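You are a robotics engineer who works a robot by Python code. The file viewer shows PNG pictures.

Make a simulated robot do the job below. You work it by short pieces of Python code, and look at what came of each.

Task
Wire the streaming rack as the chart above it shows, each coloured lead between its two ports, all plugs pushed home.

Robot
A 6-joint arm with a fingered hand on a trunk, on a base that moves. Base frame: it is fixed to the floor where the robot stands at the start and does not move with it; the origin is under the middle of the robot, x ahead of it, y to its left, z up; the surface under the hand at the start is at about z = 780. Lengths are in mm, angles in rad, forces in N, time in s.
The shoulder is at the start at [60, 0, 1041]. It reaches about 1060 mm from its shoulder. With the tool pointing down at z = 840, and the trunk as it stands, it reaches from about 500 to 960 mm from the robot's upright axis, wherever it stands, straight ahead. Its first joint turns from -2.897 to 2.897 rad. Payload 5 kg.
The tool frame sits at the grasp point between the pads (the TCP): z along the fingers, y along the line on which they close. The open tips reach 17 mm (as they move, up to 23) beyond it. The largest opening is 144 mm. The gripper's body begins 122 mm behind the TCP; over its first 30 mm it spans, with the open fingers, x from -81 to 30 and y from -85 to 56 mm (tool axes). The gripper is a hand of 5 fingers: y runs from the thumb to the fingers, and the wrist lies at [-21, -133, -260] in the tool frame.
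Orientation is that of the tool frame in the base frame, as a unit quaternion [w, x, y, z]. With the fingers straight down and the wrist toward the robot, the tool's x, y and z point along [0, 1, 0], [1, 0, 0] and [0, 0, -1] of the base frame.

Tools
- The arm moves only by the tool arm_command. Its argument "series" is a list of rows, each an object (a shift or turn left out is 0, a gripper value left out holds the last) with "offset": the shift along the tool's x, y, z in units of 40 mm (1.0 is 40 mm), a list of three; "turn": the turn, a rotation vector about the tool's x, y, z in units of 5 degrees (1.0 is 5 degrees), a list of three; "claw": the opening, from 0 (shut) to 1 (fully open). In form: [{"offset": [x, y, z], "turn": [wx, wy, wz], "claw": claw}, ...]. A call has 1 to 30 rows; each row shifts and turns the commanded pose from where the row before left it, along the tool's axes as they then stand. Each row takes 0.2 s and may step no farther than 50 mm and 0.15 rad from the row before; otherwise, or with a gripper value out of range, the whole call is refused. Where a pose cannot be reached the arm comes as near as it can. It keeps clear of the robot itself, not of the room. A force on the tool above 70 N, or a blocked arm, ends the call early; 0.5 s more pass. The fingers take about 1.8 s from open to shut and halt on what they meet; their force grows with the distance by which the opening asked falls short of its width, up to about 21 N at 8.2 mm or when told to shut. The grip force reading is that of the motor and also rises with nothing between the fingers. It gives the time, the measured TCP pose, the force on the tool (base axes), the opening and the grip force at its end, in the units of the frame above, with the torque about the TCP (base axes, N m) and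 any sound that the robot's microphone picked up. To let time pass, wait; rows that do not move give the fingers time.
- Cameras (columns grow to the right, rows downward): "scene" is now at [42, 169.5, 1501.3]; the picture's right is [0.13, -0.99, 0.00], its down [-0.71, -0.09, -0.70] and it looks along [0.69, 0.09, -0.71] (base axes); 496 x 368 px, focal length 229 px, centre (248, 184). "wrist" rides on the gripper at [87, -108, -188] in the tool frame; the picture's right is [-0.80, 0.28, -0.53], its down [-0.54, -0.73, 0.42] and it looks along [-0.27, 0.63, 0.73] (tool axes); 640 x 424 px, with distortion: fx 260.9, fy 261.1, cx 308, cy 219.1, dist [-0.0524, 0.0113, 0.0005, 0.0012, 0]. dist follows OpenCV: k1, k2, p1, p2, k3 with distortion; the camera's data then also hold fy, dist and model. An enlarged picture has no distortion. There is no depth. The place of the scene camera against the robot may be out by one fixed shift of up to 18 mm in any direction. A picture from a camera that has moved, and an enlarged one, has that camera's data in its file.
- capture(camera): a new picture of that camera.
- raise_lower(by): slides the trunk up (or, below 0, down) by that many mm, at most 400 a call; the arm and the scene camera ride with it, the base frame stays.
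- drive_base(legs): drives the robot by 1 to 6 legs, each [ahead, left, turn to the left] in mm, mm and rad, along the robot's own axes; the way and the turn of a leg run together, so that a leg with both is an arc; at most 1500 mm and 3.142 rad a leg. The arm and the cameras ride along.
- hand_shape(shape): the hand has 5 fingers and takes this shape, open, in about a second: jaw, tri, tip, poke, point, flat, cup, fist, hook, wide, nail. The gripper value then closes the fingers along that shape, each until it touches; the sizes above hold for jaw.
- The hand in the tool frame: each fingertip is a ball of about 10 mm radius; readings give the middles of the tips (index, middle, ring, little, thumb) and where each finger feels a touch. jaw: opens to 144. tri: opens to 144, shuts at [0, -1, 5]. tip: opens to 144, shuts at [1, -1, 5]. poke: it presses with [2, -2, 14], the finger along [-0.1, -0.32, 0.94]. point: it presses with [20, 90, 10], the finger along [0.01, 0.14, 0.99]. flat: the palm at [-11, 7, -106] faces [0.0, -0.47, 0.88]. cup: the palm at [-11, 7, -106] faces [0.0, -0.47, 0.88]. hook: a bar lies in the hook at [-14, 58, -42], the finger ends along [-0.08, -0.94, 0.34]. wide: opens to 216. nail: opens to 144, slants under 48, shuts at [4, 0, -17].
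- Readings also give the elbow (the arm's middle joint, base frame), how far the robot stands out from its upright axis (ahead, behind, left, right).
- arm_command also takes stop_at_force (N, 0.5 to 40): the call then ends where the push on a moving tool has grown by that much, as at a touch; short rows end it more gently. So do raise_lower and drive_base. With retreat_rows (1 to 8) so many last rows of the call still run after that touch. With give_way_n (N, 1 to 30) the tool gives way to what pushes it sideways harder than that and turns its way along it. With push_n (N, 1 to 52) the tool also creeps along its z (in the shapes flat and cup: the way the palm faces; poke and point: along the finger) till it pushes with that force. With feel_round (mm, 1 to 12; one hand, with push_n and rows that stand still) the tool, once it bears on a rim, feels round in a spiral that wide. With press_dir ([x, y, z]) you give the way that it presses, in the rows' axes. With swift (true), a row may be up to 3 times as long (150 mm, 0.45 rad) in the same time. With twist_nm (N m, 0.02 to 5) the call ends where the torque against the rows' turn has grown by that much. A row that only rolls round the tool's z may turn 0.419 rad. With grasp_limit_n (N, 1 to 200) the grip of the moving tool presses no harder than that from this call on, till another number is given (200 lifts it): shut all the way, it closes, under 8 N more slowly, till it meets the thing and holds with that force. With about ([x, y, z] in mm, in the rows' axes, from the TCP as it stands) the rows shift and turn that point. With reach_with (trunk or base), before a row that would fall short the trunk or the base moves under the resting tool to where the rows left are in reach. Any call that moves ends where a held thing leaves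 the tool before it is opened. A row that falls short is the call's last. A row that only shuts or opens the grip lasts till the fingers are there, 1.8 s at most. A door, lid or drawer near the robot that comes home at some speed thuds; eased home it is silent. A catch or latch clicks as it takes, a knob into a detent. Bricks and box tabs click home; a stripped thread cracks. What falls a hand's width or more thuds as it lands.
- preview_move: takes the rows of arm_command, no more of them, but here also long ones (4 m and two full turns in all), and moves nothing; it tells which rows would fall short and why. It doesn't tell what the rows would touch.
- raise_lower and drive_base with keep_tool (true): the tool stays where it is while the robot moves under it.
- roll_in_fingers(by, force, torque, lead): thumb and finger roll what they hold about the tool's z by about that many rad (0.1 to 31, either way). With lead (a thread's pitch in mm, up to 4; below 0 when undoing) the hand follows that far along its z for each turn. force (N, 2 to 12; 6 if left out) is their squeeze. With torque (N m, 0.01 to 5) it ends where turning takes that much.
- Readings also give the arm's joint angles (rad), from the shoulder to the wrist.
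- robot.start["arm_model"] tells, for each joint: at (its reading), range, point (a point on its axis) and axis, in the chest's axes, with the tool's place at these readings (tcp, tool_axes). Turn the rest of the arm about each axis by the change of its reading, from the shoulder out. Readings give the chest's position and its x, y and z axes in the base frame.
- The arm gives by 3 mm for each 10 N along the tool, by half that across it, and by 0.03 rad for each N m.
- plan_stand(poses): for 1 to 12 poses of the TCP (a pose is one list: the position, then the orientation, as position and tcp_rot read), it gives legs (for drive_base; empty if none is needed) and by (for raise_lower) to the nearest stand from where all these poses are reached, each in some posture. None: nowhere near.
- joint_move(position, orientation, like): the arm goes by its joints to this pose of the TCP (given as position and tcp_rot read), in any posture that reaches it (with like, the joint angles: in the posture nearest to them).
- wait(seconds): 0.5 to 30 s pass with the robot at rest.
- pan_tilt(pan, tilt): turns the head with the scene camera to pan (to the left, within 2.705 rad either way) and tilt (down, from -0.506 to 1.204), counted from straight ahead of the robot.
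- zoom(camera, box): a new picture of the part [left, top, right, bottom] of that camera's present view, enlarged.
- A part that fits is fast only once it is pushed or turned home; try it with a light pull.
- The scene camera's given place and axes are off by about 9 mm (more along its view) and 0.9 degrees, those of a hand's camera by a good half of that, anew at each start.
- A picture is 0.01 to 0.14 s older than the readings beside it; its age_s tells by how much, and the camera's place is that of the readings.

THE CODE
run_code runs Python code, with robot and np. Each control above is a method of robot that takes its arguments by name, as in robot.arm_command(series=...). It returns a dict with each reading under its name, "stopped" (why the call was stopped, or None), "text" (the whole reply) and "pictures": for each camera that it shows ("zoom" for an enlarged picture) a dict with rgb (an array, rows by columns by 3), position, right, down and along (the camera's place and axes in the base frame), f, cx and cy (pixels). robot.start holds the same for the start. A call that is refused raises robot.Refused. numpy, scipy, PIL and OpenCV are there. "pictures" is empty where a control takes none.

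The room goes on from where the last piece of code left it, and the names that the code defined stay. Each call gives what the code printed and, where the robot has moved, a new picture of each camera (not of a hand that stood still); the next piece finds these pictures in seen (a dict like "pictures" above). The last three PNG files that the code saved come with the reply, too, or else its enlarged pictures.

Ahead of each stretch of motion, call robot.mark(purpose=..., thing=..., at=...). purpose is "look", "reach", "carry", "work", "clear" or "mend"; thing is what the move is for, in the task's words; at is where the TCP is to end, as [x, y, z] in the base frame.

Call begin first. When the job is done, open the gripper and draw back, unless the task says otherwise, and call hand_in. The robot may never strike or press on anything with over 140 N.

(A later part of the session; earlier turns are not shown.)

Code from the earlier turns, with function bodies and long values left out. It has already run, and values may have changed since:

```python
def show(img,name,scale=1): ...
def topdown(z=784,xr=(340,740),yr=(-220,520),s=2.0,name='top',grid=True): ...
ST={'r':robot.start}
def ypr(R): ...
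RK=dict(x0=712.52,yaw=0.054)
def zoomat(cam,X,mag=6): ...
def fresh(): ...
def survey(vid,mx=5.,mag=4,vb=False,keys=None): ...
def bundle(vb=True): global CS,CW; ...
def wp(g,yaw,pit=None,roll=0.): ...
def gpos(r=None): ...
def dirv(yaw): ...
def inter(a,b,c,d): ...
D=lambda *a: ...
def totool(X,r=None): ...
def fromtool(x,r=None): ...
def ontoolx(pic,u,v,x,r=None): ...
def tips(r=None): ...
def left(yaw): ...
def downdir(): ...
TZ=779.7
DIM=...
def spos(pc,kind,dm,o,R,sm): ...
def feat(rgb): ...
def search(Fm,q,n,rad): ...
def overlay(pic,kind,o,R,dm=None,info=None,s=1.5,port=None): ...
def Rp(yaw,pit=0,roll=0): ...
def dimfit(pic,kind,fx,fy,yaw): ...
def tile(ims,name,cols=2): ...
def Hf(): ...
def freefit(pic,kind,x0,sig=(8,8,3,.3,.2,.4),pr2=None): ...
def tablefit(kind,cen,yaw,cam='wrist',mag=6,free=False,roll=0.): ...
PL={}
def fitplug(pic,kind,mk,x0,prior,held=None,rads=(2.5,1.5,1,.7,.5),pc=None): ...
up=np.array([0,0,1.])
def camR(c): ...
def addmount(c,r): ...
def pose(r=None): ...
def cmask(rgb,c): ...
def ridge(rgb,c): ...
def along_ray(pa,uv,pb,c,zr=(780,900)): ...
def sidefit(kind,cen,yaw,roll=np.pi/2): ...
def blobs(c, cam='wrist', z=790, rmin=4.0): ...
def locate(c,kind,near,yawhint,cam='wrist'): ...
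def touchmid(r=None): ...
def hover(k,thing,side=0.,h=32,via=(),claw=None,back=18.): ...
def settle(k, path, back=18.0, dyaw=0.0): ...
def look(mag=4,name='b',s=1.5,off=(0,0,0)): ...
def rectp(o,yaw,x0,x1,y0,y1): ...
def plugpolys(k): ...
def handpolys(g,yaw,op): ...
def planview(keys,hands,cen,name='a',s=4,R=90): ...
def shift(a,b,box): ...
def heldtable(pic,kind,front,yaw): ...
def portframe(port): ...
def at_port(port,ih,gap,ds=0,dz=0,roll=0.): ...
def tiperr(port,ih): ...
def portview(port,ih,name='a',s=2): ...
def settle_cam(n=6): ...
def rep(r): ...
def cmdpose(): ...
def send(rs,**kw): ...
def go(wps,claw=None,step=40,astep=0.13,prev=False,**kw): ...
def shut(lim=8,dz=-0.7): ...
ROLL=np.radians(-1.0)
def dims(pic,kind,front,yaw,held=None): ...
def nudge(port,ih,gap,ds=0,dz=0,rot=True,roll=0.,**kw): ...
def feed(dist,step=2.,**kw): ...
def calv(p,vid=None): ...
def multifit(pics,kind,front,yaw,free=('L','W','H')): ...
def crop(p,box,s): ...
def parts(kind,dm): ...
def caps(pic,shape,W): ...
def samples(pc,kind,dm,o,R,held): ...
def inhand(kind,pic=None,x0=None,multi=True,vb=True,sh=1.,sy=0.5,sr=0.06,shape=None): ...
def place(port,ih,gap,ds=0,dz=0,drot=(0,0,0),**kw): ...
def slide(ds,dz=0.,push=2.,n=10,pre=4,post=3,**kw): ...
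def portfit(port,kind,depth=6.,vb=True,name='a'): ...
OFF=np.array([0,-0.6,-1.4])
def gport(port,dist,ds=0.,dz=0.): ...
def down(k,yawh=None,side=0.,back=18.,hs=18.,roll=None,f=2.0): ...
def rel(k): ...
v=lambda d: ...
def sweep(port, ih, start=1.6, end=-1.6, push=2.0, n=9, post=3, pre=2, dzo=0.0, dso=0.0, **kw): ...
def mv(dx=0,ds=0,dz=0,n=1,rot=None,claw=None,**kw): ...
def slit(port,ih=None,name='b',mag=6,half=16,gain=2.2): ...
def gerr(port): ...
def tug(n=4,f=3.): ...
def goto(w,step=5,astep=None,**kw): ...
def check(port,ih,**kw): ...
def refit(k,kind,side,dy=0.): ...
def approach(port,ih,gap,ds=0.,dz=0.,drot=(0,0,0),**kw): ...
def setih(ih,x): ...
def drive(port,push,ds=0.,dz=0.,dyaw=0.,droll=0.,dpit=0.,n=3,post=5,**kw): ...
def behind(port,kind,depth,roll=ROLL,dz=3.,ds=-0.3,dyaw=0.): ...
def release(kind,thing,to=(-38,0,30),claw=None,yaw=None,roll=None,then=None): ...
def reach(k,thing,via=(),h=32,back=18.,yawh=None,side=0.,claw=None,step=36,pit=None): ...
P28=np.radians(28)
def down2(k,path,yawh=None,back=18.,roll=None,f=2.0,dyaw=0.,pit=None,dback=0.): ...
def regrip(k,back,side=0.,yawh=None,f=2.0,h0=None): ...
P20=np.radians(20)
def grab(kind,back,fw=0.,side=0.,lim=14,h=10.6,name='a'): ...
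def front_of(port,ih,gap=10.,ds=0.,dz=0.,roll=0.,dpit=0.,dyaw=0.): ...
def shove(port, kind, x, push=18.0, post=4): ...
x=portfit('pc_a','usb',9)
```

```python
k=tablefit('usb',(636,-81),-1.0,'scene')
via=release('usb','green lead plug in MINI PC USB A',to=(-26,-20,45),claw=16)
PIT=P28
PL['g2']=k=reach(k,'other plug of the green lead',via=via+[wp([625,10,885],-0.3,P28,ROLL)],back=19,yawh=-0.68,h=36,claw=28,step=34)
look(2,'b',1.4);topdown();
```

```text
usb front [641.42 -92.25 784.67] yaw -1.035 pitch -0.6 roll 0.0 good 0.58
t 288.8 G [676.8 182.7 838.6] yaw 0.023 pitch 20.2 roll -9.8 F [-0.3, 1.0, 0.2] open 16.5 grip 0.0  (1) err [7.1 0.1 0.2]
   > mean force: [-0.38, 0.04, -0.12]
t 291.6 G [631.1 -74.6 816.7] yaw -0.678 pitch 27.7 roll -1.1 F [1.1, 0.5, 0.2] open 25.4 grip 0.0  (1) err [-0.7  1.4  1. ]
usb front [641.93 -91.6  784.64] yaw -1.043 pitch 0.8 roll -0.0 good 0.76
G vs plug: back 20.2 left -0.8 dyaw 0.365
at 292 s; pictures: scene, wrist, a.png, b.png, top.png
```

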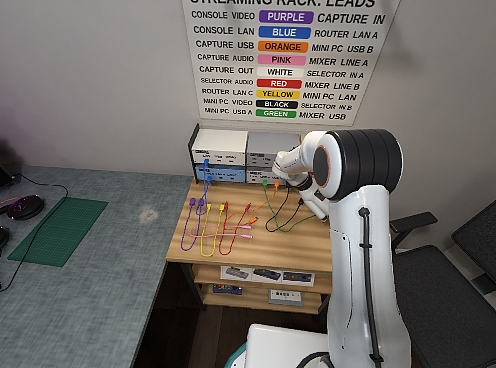

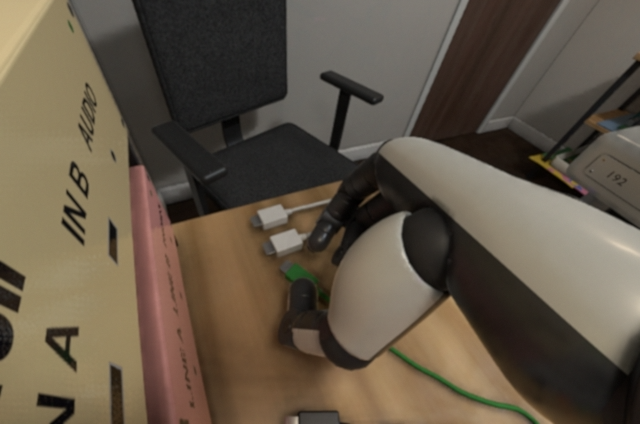

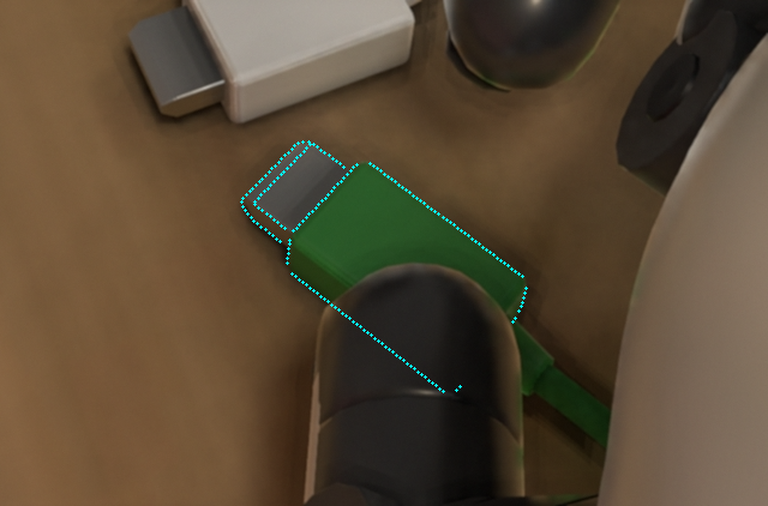

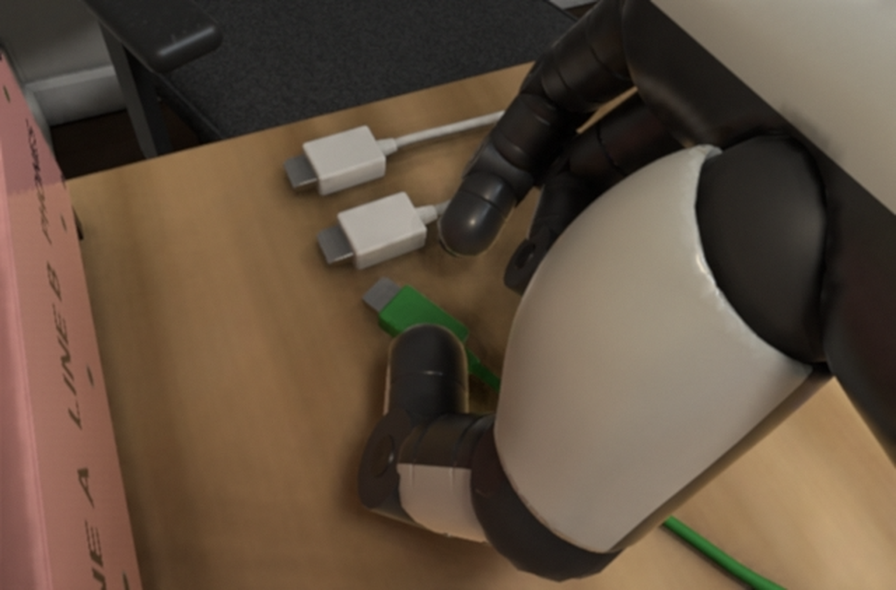

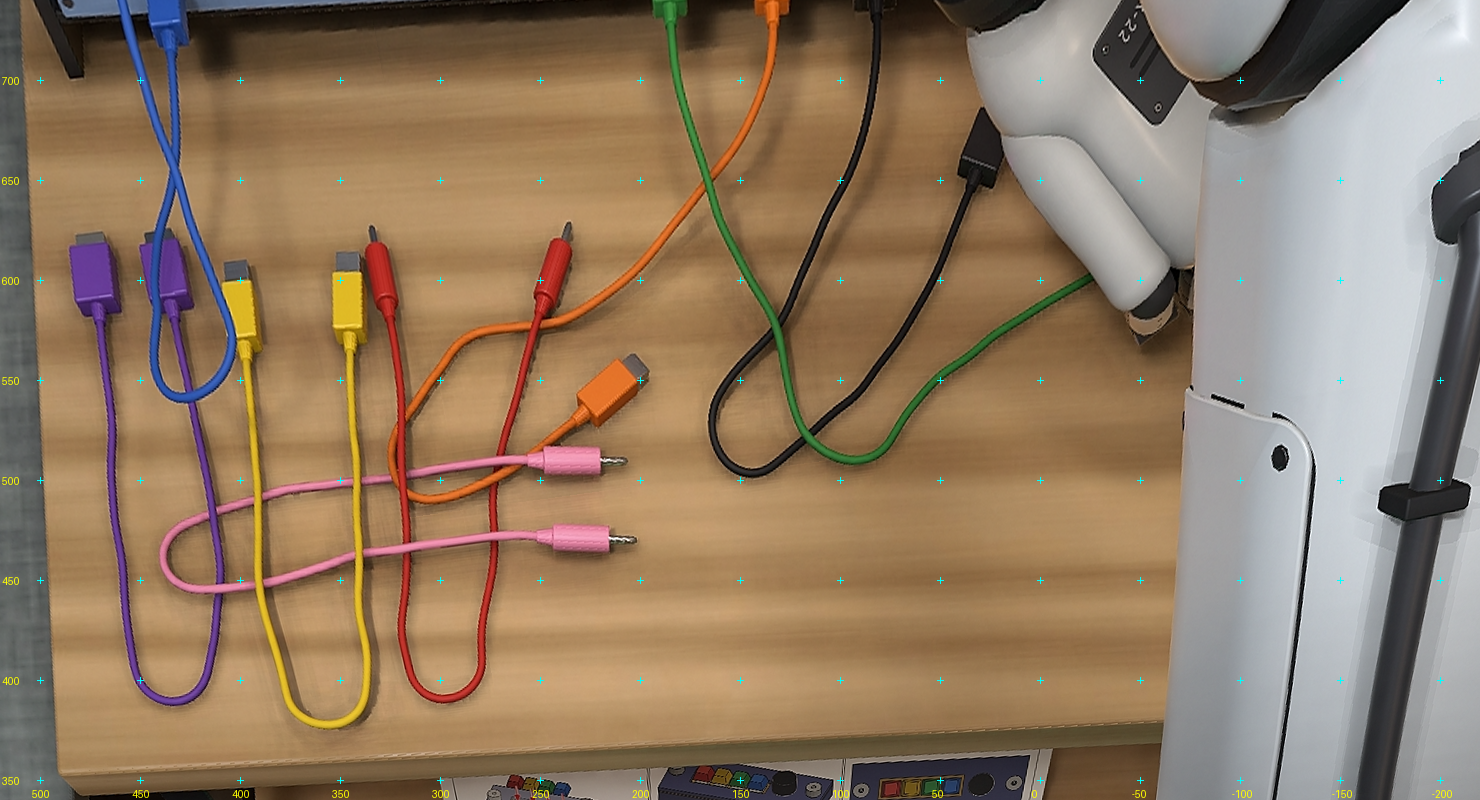

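```python
r=down2(k,[(0,20)],yawh=-0.73,back=17.,pit=P28,f=2.3)
k2=refit(k,'usb',0,dy=-0.3)
```

```text
t 293.8 G [633.3 -75.1 791.9] yaw -0.726 pitch 27.9 roll -1.1 F [0.6, 0.1, -0.4] open 27.0 grip 0.0 STOP (1) err 
   > touch: [-, -, -, -, [-4.0, -28.1, -6.7]]
   > stopped in row 8: the force on the tool changed by as much as was asked
height 12.2
usb front [640.56 -91.04 784.68] yaw -1.034 pitch 0.6 roll -0.0 good 0.90
G vs plug: back 17.4 left 1.9 dyaw 0.308
at 294 s; pictures: scene, wrist, a.png
```

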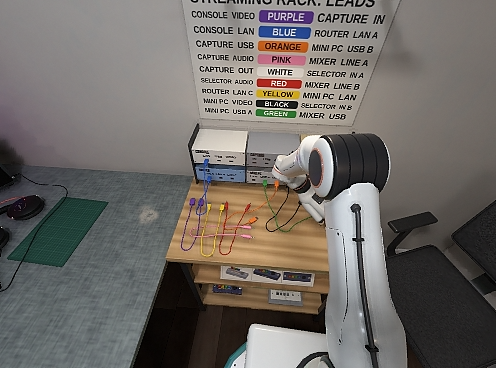

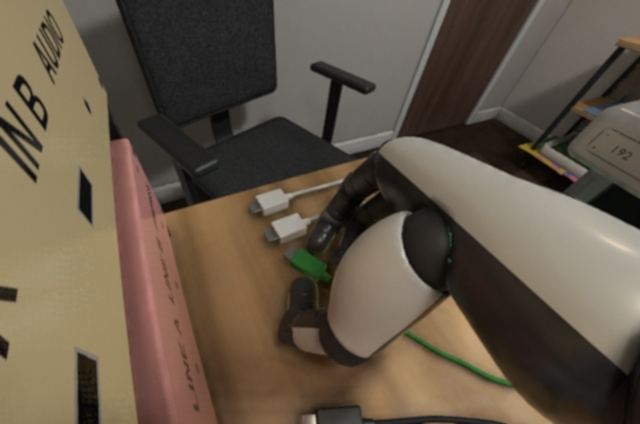

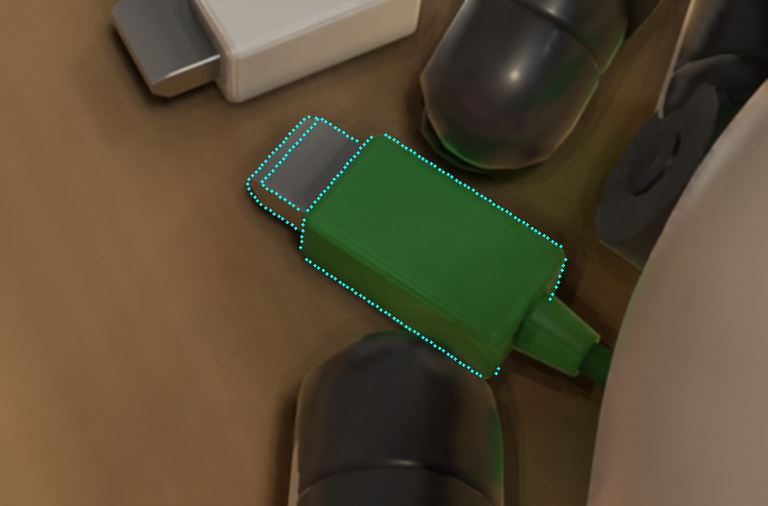

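```python
ih=grab('usb',18,fw=-0.5,side=-1.5)
```

```text
t 294.7 G [632.3 -75.5 791.3] yaw -0.726 pitch 27.9 roll -0.9 F [-0.5, -1.0, 3.5] open 14.9 grip 4.8  (1) err [0.4 0.4 1.1]
   > touch: [[1.0, 7.9, -8.9], -, -, -, [-1.9, -18.8, -10.0]]
t 295.4 G [632.7 -76.2 790.4] yaw -0.725 pitch 27.9 roll -1.2 F [0.5, 0.1, 2.8] open 11.9 grip 8.2  (1) err [ 0.8 -0.4  0.1]
   > mean force: [0.18, -0.24, 2.81]
   > touch: [[4.5, 5.6, -14.8], -, -, -, [0.5, -11.4, -15.4]]
inhand [-16.89  -0.51   7.21] deg [-5.46  1.    1.34] good 0.88
at 295 s; pictures: scene, wrist, a.png
```

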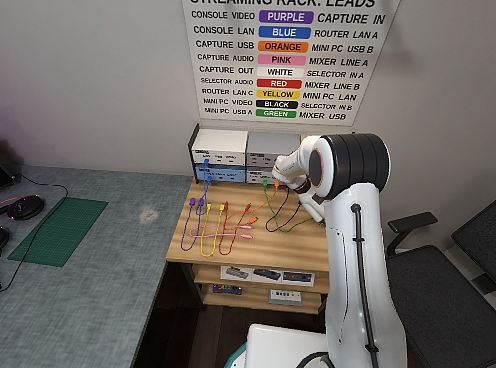

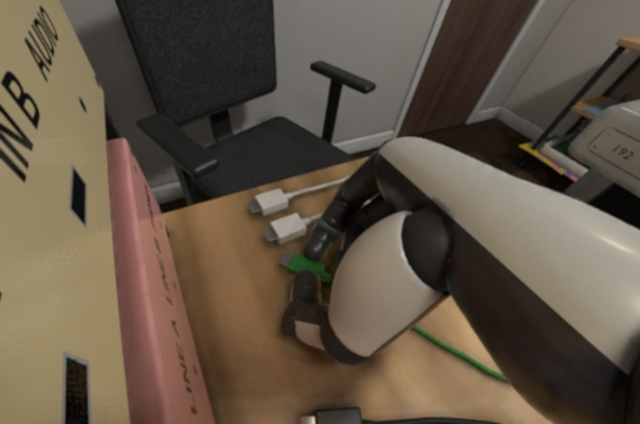

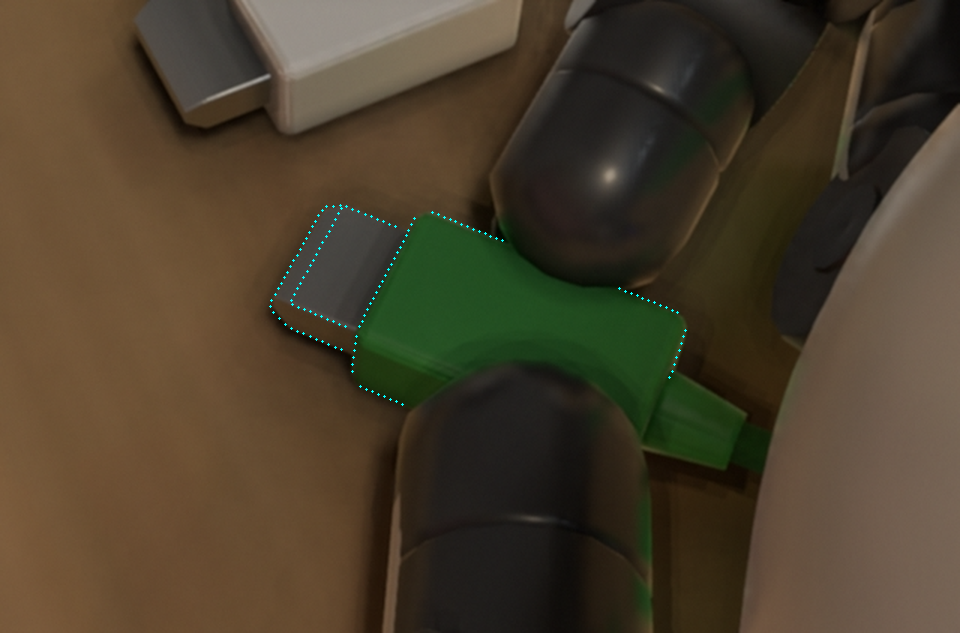

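```python
g0=gpos();x=ih['x'].copy();x[3]=-0.03;w=front_of('mx_usb',setih(ih,x),8,dz=2.5)
robot.mark(purpose='carry',thing='green lead plug to MIXER USB',at=[float(a) for a in w[0]])
ST['cmd']=None
r=go([wp(g0+[-1,1,10],-0.72,roll=ROLL),wp(g0+[0,12,34],-0.55,roll=ROLL),wp([655,-5,846],-0.1,roll=ROLL),w],step=16,astep=0.1)
ih=check('mx_usb',ih);slit('mx_usb',gain=1.5,half=20);gerr('mx_usb')
```

```text
t 298.2 G [686.   18.4 842.9] yaw 0.049 pitch 28.3 roll -1.3 F [0.3, 0.2, -0.2] open 7.5 grip 5.5  (1) err [-1.3 -1.7  0.4]
   > touch: [[-1.2, 5.2, -6.6], -, -, -, [-2.2, -10.9, -8.5]]
inhand [-16.65  -0.1    7.54] deg [ 1.6  -0.87  2.02] good 0.53
tip vs port (in, left, up) [-9.95 -1.02  0.44] angles [ 1.59 -0.61  0.71]
px/mm 22.52306862592735
G vs port (in,left,up) [-36.31  -2.25   9.11]
at 298 s; pictures: scene, wrist, a.png, b.png
```

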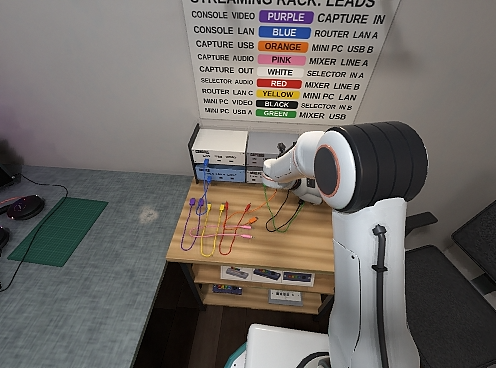

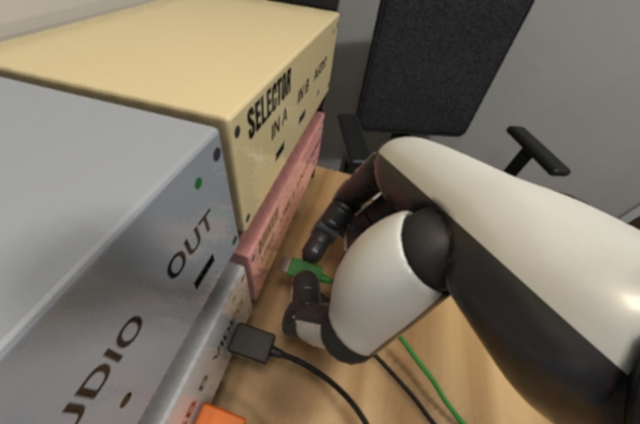

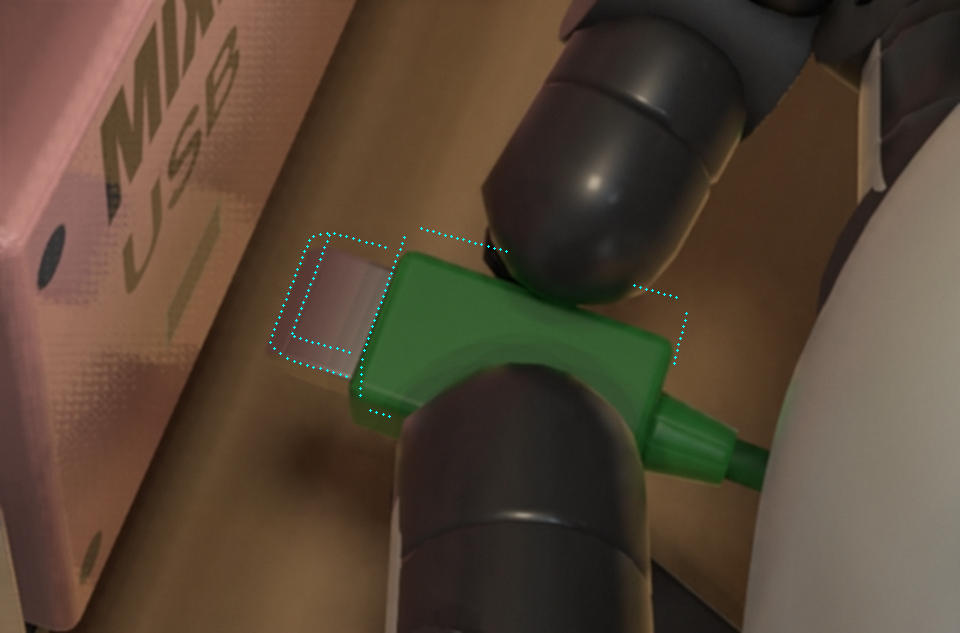

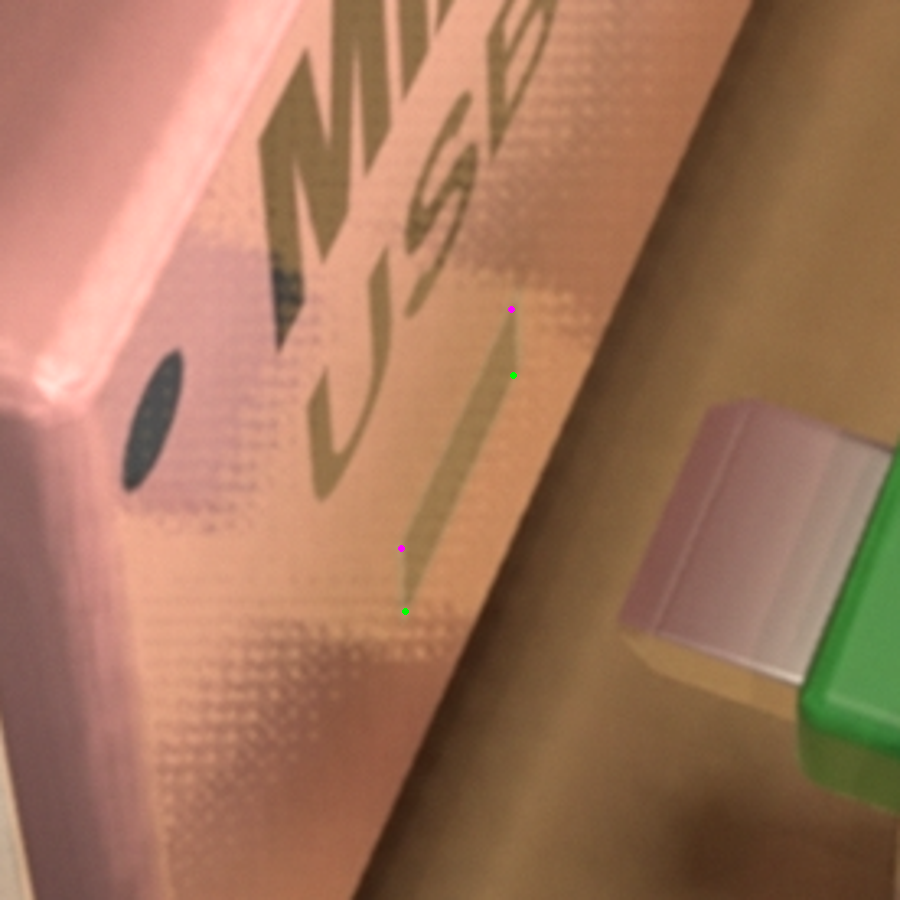

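```python
best=None
for h in (9.5,11,12.5):
    t=inhand('usb',x0=[-16.8,-0.3,h,0,0,0.0],sh=2,sy=0.7,sr=0.12)
    if best is None or t['good']>best['good']: best=t
ih=best;show(np.array(ih['im']),'a',1.0);tiperr('mx_usb',ih)
```

```text
inhand [-16.54  -0.65  11.95] deg [-1.23  2.79  4.22] good 0.90
inhand [-16.7   -0.67  12.97] deg [-1.06  2.63  1.25] good 0.85
inhand [-16.77  -0.62  13.69] deg [-1.02  2.7  -0.2 ] good 0.85
tip vs port (in, left, up) [-9.34 -1.2  -2.24] angles [-1.14  3.11  2.93]
at 298 s; pictures: a.png
```

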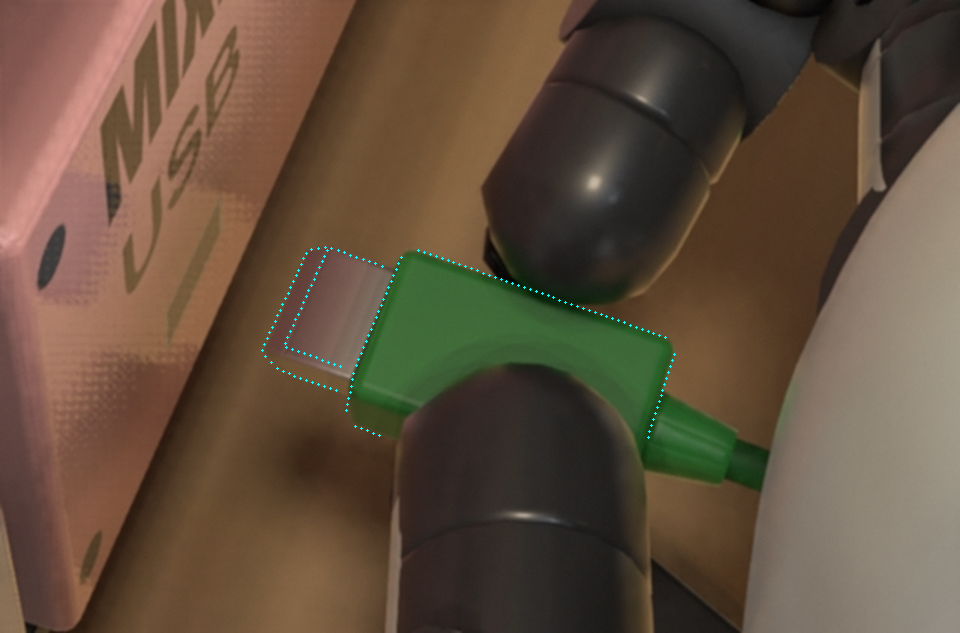

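```python
gt=np.array([664.,-36,TZ])
robot.mark(purpose='mend',thing='grip on the green plug',at=[float(a) for a in wp(gt+up*11,0.0)[0]])
r=go([wp([674,-12,826],0.03,roll=ROLL),wp(gt+up*23,0.0,roll=ROLL)],step=22)
r=go([wp(gt+up*14,0.0,roll=ROLL)],step=4,stop_at_force=2.3)
send([{'claw':26/144}])
k2=refit(k,'usb',0)
```

```text
t 299.5 G [663.4 -37.7 800.9] yaw 0.000 pitch 28.1 roll -1.1 F [-0.1, 0.4, 0.0] open 7.6 grip 6.3  (1) err [-0.6 -1.7 -1.8]
   > touch: [[-1.2, 5.9, -6.8], -, -, -, [-1.9, -11.1, -8.3]]
t 300.8 G [664.1 -37.3 796.1] yaw 0.001 pitch 27.9 roll -1.2 F [-0.3, 0.2, 0.5] open 7.6 grip 8.2 STOP (1) err 
   > touch: [[-1.5, 5.1, -8.6], -, -, -, [-2.1, -10.6, -7.5]]
   > stopped in row 4: the force on the tool changed by as much as was asked
t 302.5 G [662.8 -38.4 797.5] yaw -0.001 pitch 27.9 roll -1.1 F [-0.4, -0.8, 1.6] open 27.4 grip 0.1  (1) err [-1.3 -1.1  1.5]
   > mean force: [0.06, -0.18, 0.43]
   > touch: [-, -, -, -, [-4.2, -62.6, -15.9]]
usb front [676.91 -44.01 784.69] yaw -0.242 pitch -0.1 roll 0.0 good 0.35
G vs plug: back 15.0 left 2.1 dyaw 0.240
at 302 s; pictures: scene, wrist, a.png
```

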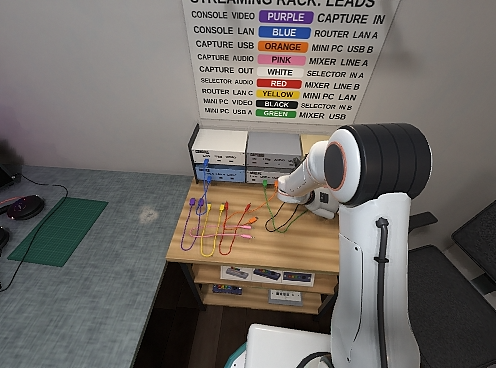

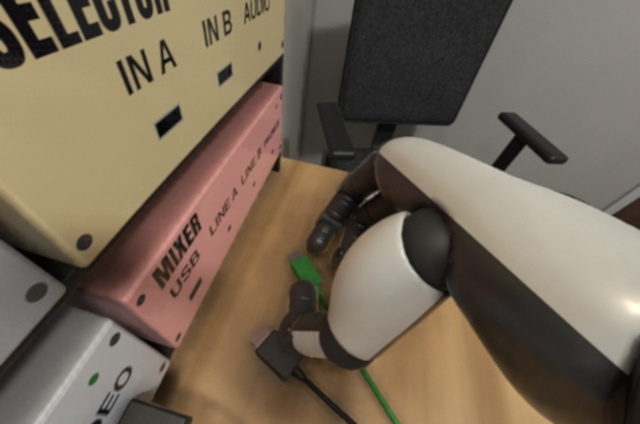

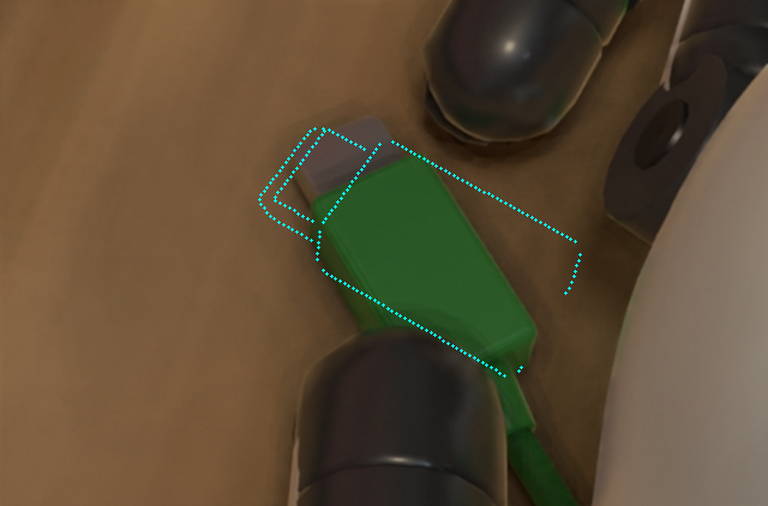

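```python
k2=refit(k,'usb',0,dy=-0.8)
PL['k2']=tablefit('hdmi',(667,27),-0.4)
```

```text
usb front [675.73 -45.9  784.65] yaw -0.761 pitch 0.6 roll -0.0 good 0.77
G vs plug: back 14.5 left -3.5 dyaw 0.760
hdmi front [677.68  25.48 785.46] yaw -0.389 pitch 0.4 roll -0.1 good 0.59
at 302 s; pictures: a.png
```

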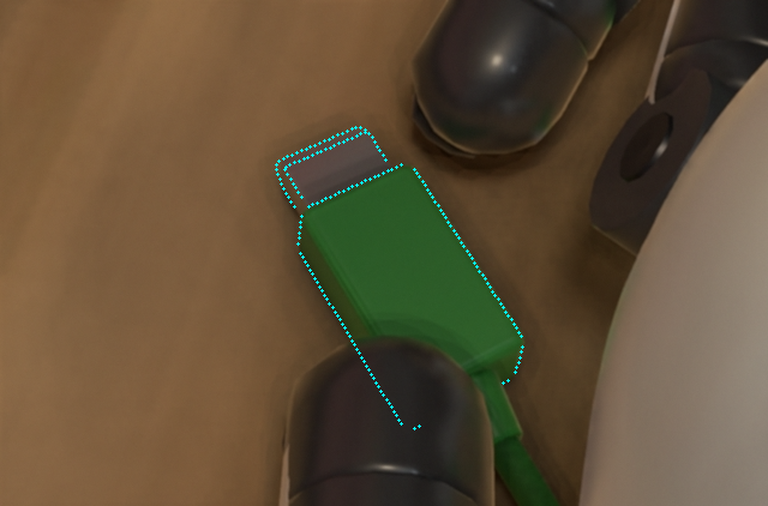

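```python
g=k2['front']-17.5*dirv(k2['yaw']);g[2]=TZ;ST['cmd']=None
r=go([wp(g+[-1,-1,19],-0.25,roll=ROLL),wp(g+up*15.5,-0.46,np.radians(30),roll=ROLL)],step=6,astep=0.1)
send([{'claw':0.0}],grasp_limit_n=5)
k3=refit(k2,'usb',0,dy=-0.1)
```

```text
t 304.0 G [662.5 -32.2 797.7] yaw -0.461 pitch 30.2 roll -0.5 F [-1.5, 0.0, 5.3] open 26.3 grip 0.1  (1) err [-0.4  1.8  2.6]
   > touch: [-, -, -, -, [-8.8, -55.4, -18.7]]
t 305.6 G [663.2 -33.1 796.6] yaw -0.460 pitch 30.2 roll -0.6 F [-0.1, -0.6, 4.8] open 8.4 grip 4.8  (1) err [0.3 0.8 1.4]
   > mean force: [-0.37, -0.4, 4.23]
   > touch: [[0.6, 5.0, -8.0], -, -, -, [-0.7, -11.1, -6.8]]
usb front [680.19 -41.12 784.7 ] yaw -0.556 pitch 0.3 roll -0.0 good 0.71
G vs plug: back 18.6 left -2.2 dyaw 0.097
at 306 s; pictures: scene, wrist, a.png
```

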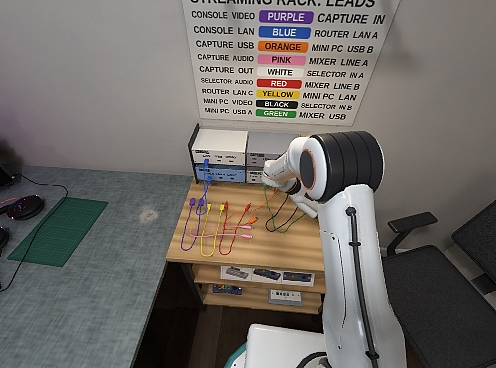

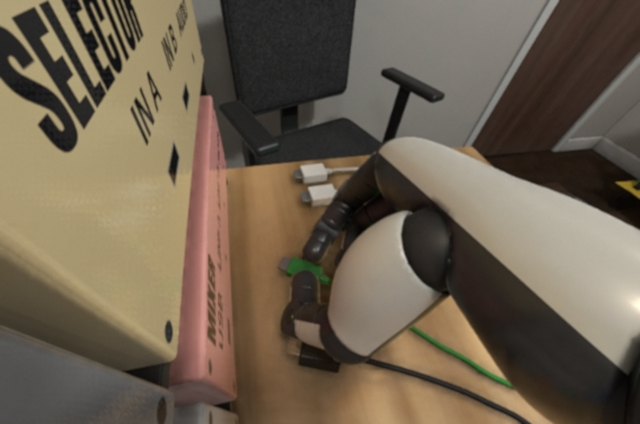

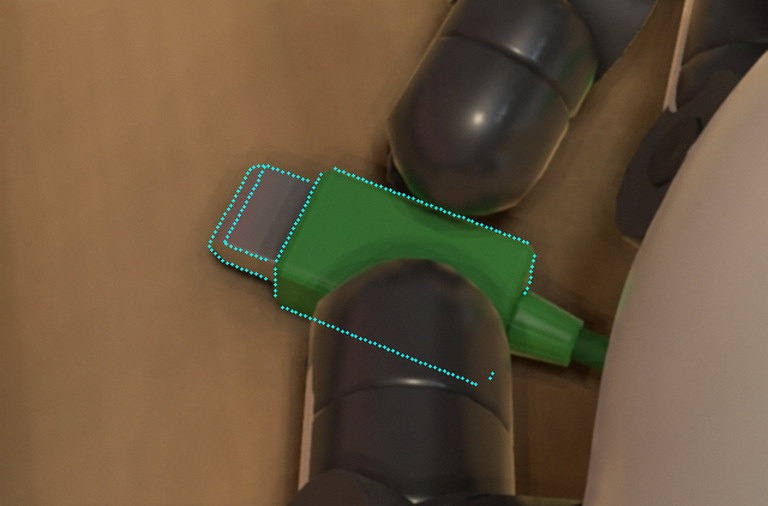

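```python
PIT=np.radians(22);g0=gpos();gt=np.array([646.,-54,TZ])
r=go([wp(g0+[-1,-1,3],-0.46,np.radians(29),roll=ROLL),wp(gt+[5,6,20],-0.48,np.radians(24),roll=ROLL),wp(gt+up*17,-0.5,roll=ROLL)],step=9,astep=0.08)
send([{'claw':18.5/144}])
r=go([wp(gt+up*7+left(-0.5)*1.5,-0.5,roll=ROLL)],step=3,stop_at_force=2.5);print(gpos()[2]-TZ)
k3=refit(k2,'usb',0,dy=-0.1)
```

```text
t 307.1 G [646.4 -53.7 796.1] yaw -0.496 pitch 22.1 roll -1.0 F [-0.4, 0.5, 1.2] open 8.0 grip 2.9  (1) err [ 0.4  0.3 -0.6]
   > touch: [[-0.3, 4.7, -7.8], -, -, -, [-1.9, -11.3, -6.9]]
t 308.6 G [646.  -53.4 795.7] yaw -0.496 pitch 22.1 roll -1.0 F [1.1, -0.1, -0.1] open 18.4 grip 0.1  (1) err [ 0.   0.6 -1. ]
   > mean force: [0.38, 0.01, 0.3]
t 309.9 G [646.5 -52.2 792.1] yaw -0.496 pitch 22.0 roll -1.0 F [0.2, -0.3, 1.2] open 18.7 grip 0.1 STOP (1) err 
   > touch: [-, -, -, -, [-4.3, -19.7, -8.5]]
   > stopped in row 4: the force on the tool changed by as much as was asked
12.436633382781224
usb front [655.59 -65.16 784.75] yaw -0.887 pitch 0.5 roll -0.0 good 0.82
G vs plug: back 15.8 left 1.1 dyaw 0.391
at 310 s; pictures: scene, wrist, a.png
```

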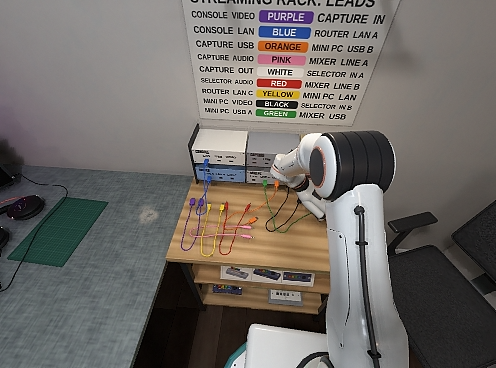

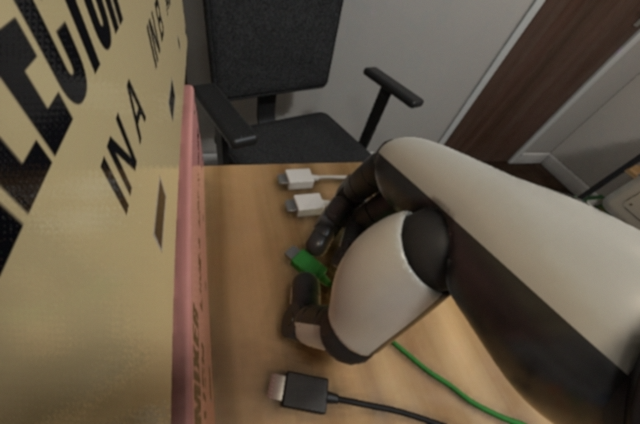

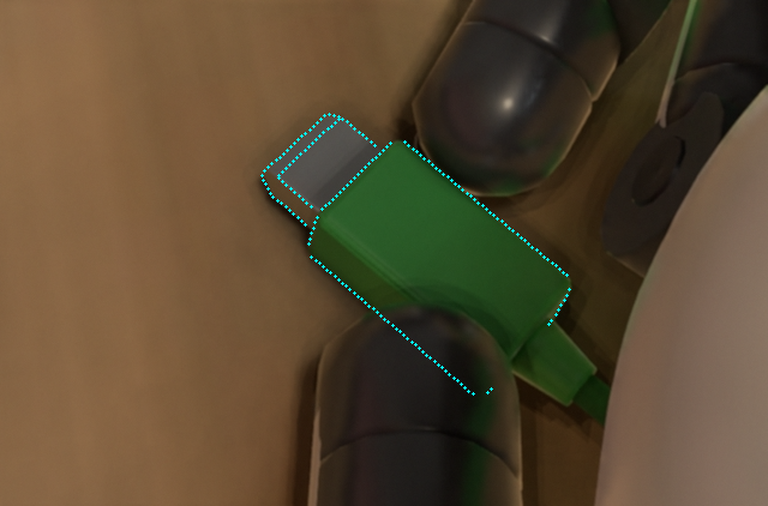

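```python
def grab(kind,back,fw=0.,side=0.,lim=8,push=4.,name='a'):
    p,R=pose();yw=ypr(R)[0];dn=[float(a) for a in -R.T@up]
    send([{'offset':[float(a) for a in R.T@(dirv(yw)*fw+left(yw)*side)/40]},{},{'claw':0.0},{'claw':0.0}],grasp_limit_n=lim,push_n=push,press_dir=dn)
    print('height %.1f'%(gpos()[2]-TZ),ST['r']['fingertips'][0],ST['r']['fingertips'][4])
    fresh();ih=inhand(kind,x0=[-back,-0.3,gpos()[2]-TZ-DIM[kind]['H']/2,0,0,0.017],sh=0.5,sy=1.0);show(np.array(ih['im']),name,1.0);return ih
ih=grab('usb',17,fw=-1.0,side=0.5)
```

```text
t 311.2 G [646.  -51.6 789.1] yaw -0.494 pitch 22.1 roll -0.9 F [0.6, 1.1, 2.0] open 14.8 grip 8.0  (1) err 
   > mean force: [0.71, 0.32, 3.84]
   > touch: [[4.7, 8.2, -14.6], -, -, -, [0.2, -13.8, -13.7]]
height 9.4 [5.5, 16.2, -17.4] [3.6, -18.4, -18.9]
inhand [-16.19  -0.22   4.48] deg [-8.25 -0.83  0.64] good 0.89
at 311 s; pictures: scene, wrist, a.png
```

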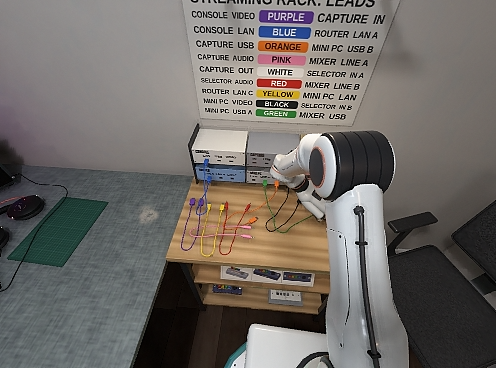

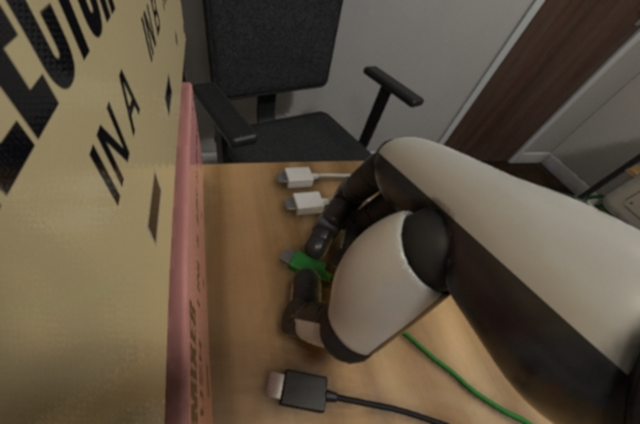

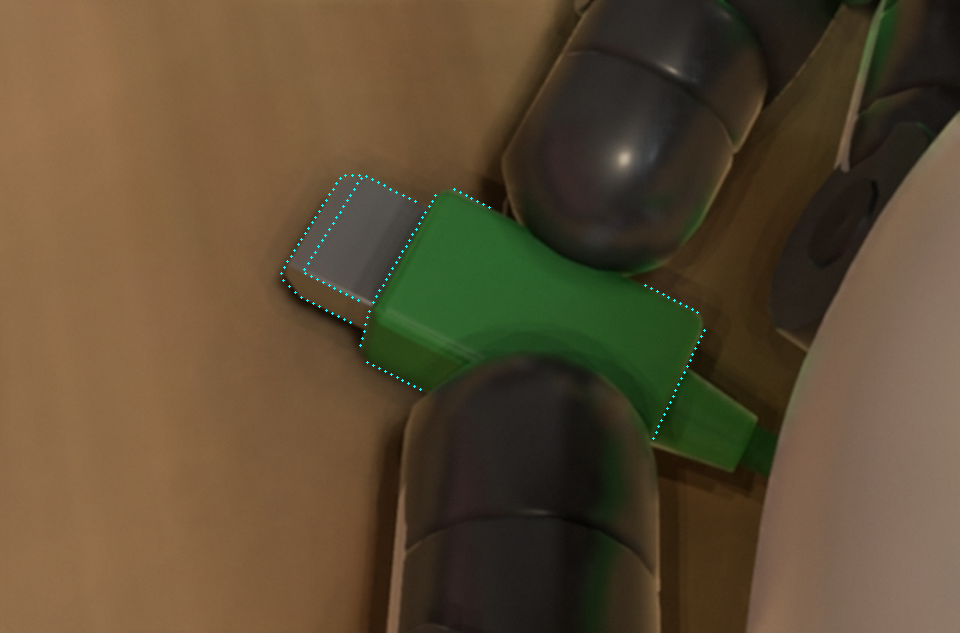

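```python
g0=gpos();x=ih['x'].copy();x[3]=-0.05;w=front_of('mx_usb',setih(ih,x),7,dz=2.0)
robot.mark(purpose='carry',thing='green lead plug to MIXER USB',at=[float(a) for a in w[0]])
ST['cmd']=None
r=go([wp(g0+[0,1,12],-0.48,roll=ROLL),wp(g0+[3,14,36],-0.35,roll=ROLL),wp([666,2,845],-0.05,roll=ROLL),w],step=16,astep=0.1,grasp_limit_n=11)
ih=check('mx_usb',ih,sh=1.5);gerr('mx_usb')
```

```text
t 313.6 G [690.6  19.9 839.1] yaw 0.044 pitch 21.8 roll -1.0 F [-0.3, -0.5, -0.1] open 10.5 grip 5.1  (1) err [ 1.4 -1.1 -1.1]
   > touch: [[1.0, 7.3, -9.6], -, -, -, [-0.5, -8.4, -10.0]]
inhand [-16.63  -0.15   5.78] deg [-1.18 -3.53 -0.11] good 0.68
tip vs port (in, left, up) [-5.54 -1.26 -3.06] angles [-1.51 -3.67 -1.13]
G vs port (in,left,up) [-31.62  -0.94   5.3 ]
at 314 s; pictures: scene, wrist, a.png
```

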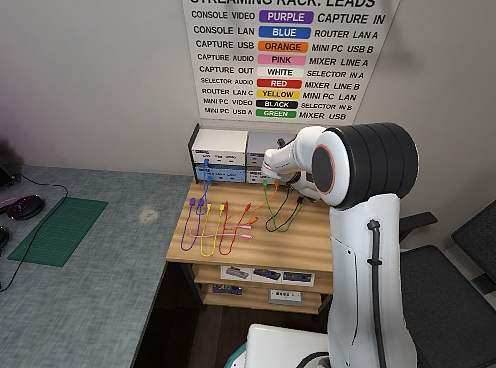

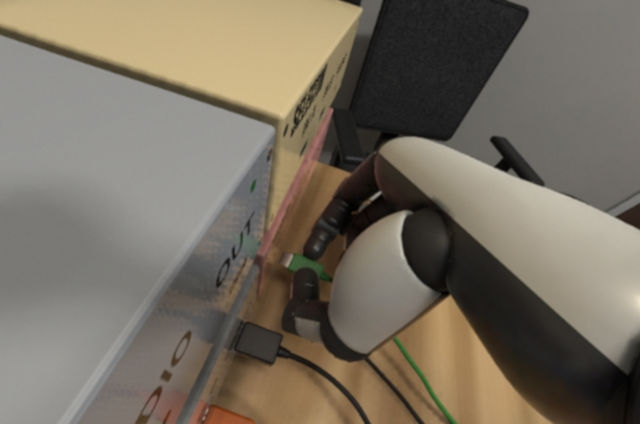

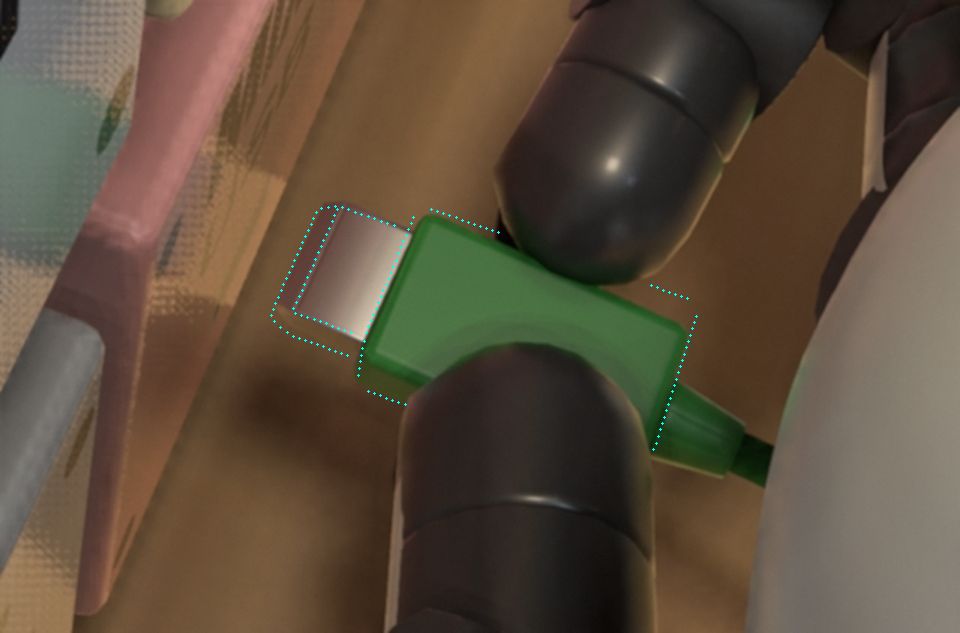

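```python
import io,contextlib
def widefit(kind,back,hs=(5.5,7.5,9.5,11.5),pits=(0,.15),yaws=(0,),lat=0.0,name='a',sy=0.4,sr=0.08):
    fresh();pic=zoomat('wrist',gpos()+pose()[1]@Hf()@[8,0,-5],6);res=[]
    for h in hs:
        for pt in pits:
            for yw in yaws:
                with contextlib.redirect_stdout(io.StringIO()):
                    t=inhand(kind,pic=pic,x0=[-back,lat,h,yw,pt,0.0],sh=2,sy=sy,sr=sr,multi=False)
                res.append(t)
    res.sort(key=lambda t:-t['good'])
    for t in res[:4]: print(np.round(t['x'][:3],2),np.round(np.degrees(t['x'][3:]),1),'%.2f'%t['good'])
    show(np.array(res[0]['im']),name,1.0);return res[0]
ih=widefit('usb',16.5,yaws=(0,-.07));tiperr('mx_usb',ih)
```

```text
[-15.99  -0.01  10.14] [-3.   3.  -3.3] 0.91
[-16.    -0.01  10.15] [-3.1  3.  -3.3] 0.91
[-16.01  -0.01  10.16] [-3.1  2.9 -3.3] 0.91
[-15.98  -0.1    9.29] [-2.9  3.2 -1.3] 0.91
tip vs port (in, left, up) [-5.35 -2.83 -4.45] angles [-3.25  2.91 -4.27]
at 314 s; pictures: a.png
```

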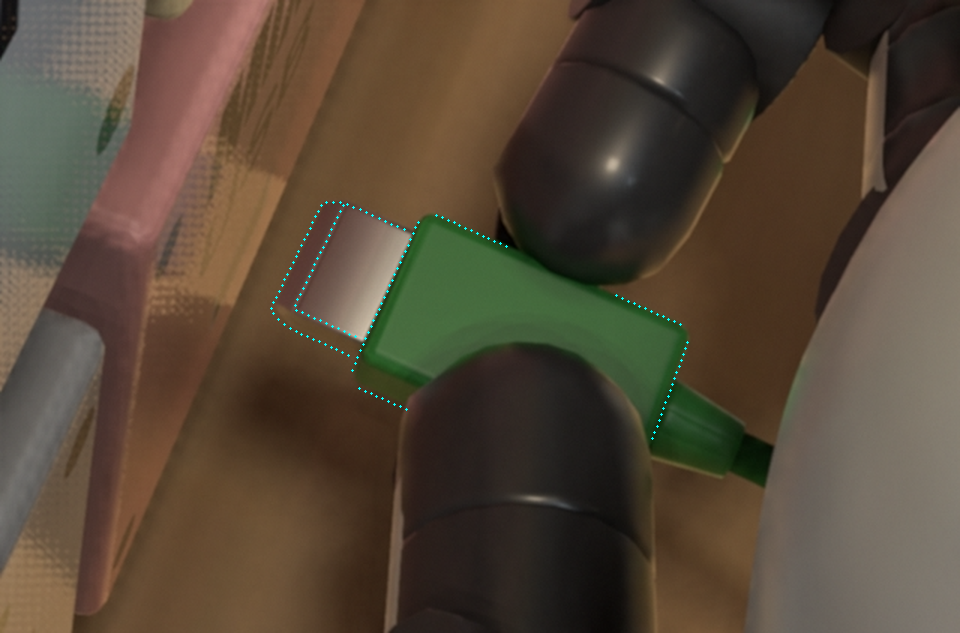

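```python
x=ih['x'].copy();x[2]=9.6;x[1]=-0.07;x[5]=np.radians(-2);ih=setih(ih,x)
robot.mark(purpose='work',thing='green lead plug into MIXER USB',at=[float(a) for a in front_of('mx_usb',ih,-9)[0]])
r=approach('mx_usb',ih,2.2,0.4,0.8,drot=(0.035,np.radians(-2.),np.radians(2.3)),grasp_limit_n=16)
ih=widefit('usb',16.,hs=(9.5,11),pits=(0.05,),yaws=(-.05,));tiperr('mx_usb',ih);gerr('mx_usb')
```

```text
t 314.5 G [696.3  19.4 843. ] yaw 0.075 pitch 20.0 roll 1.1 F [0.6, 0.1, 0.0] open 9.1 grip 7.4  (1) err [ 2.3 -1.7 -0.3]
   > touch: [[-0.5, 8.1, -6.6], -, -, -, [-0.9, -9.2, -7.4]]
[-15.87   0.03  11.08] [-3.9  3.6 -3.9] 0.91
[-15.87  -0.01  10.41] [-4.   3.6 -2.3] 0.90
tip vs port (in, left, up) [ 0.01 -3.03 -2.1 ] angles [-2.43  1.51 -2.88]
G vs port (in,left,up) [-25.95  -1.68   9.22]
at 315 s; pictures: scene, wrist, a.png
```

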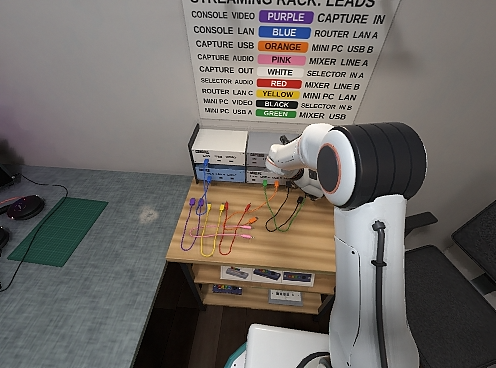

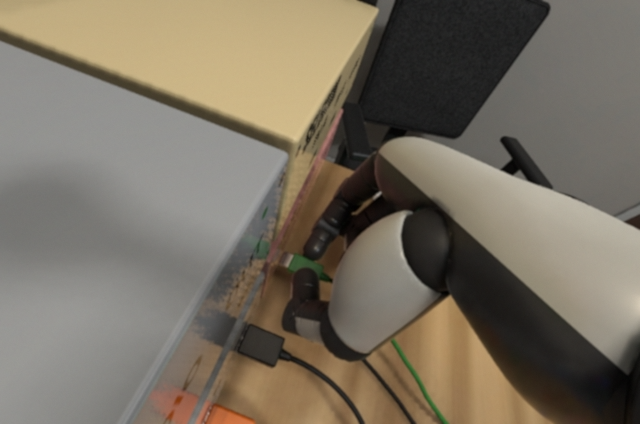

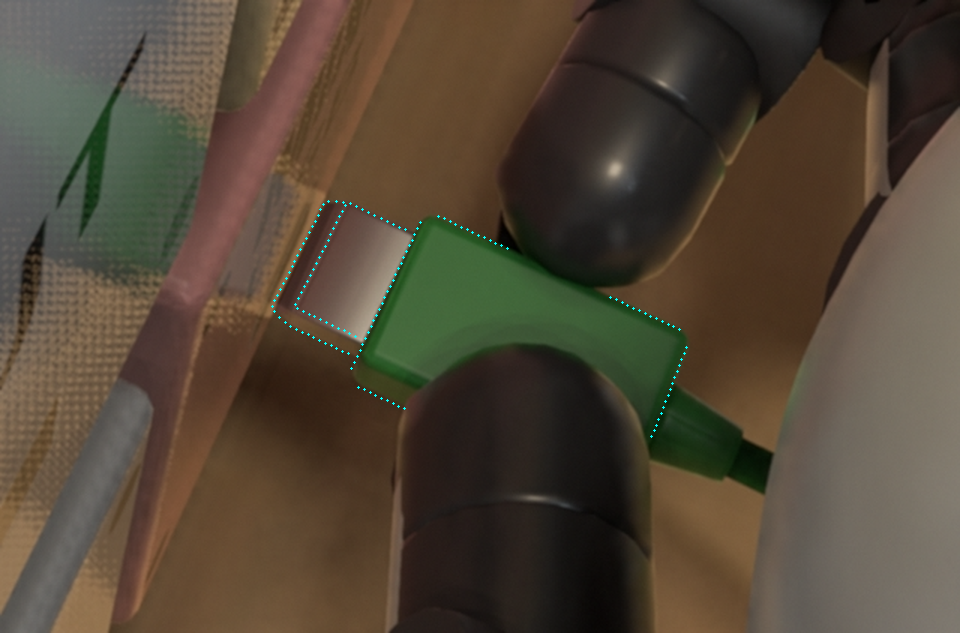

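```python
slit('mx_usb',gain=1.7,half=14);print(gerr('mx_usb'))
```

```text
px/mm 32.365140902671875
G vs port (in,left,up) [-25.95  -1.68   9.22]
[-25.95  -1.68   9.22]
at 315 s; pictures: b.png
```

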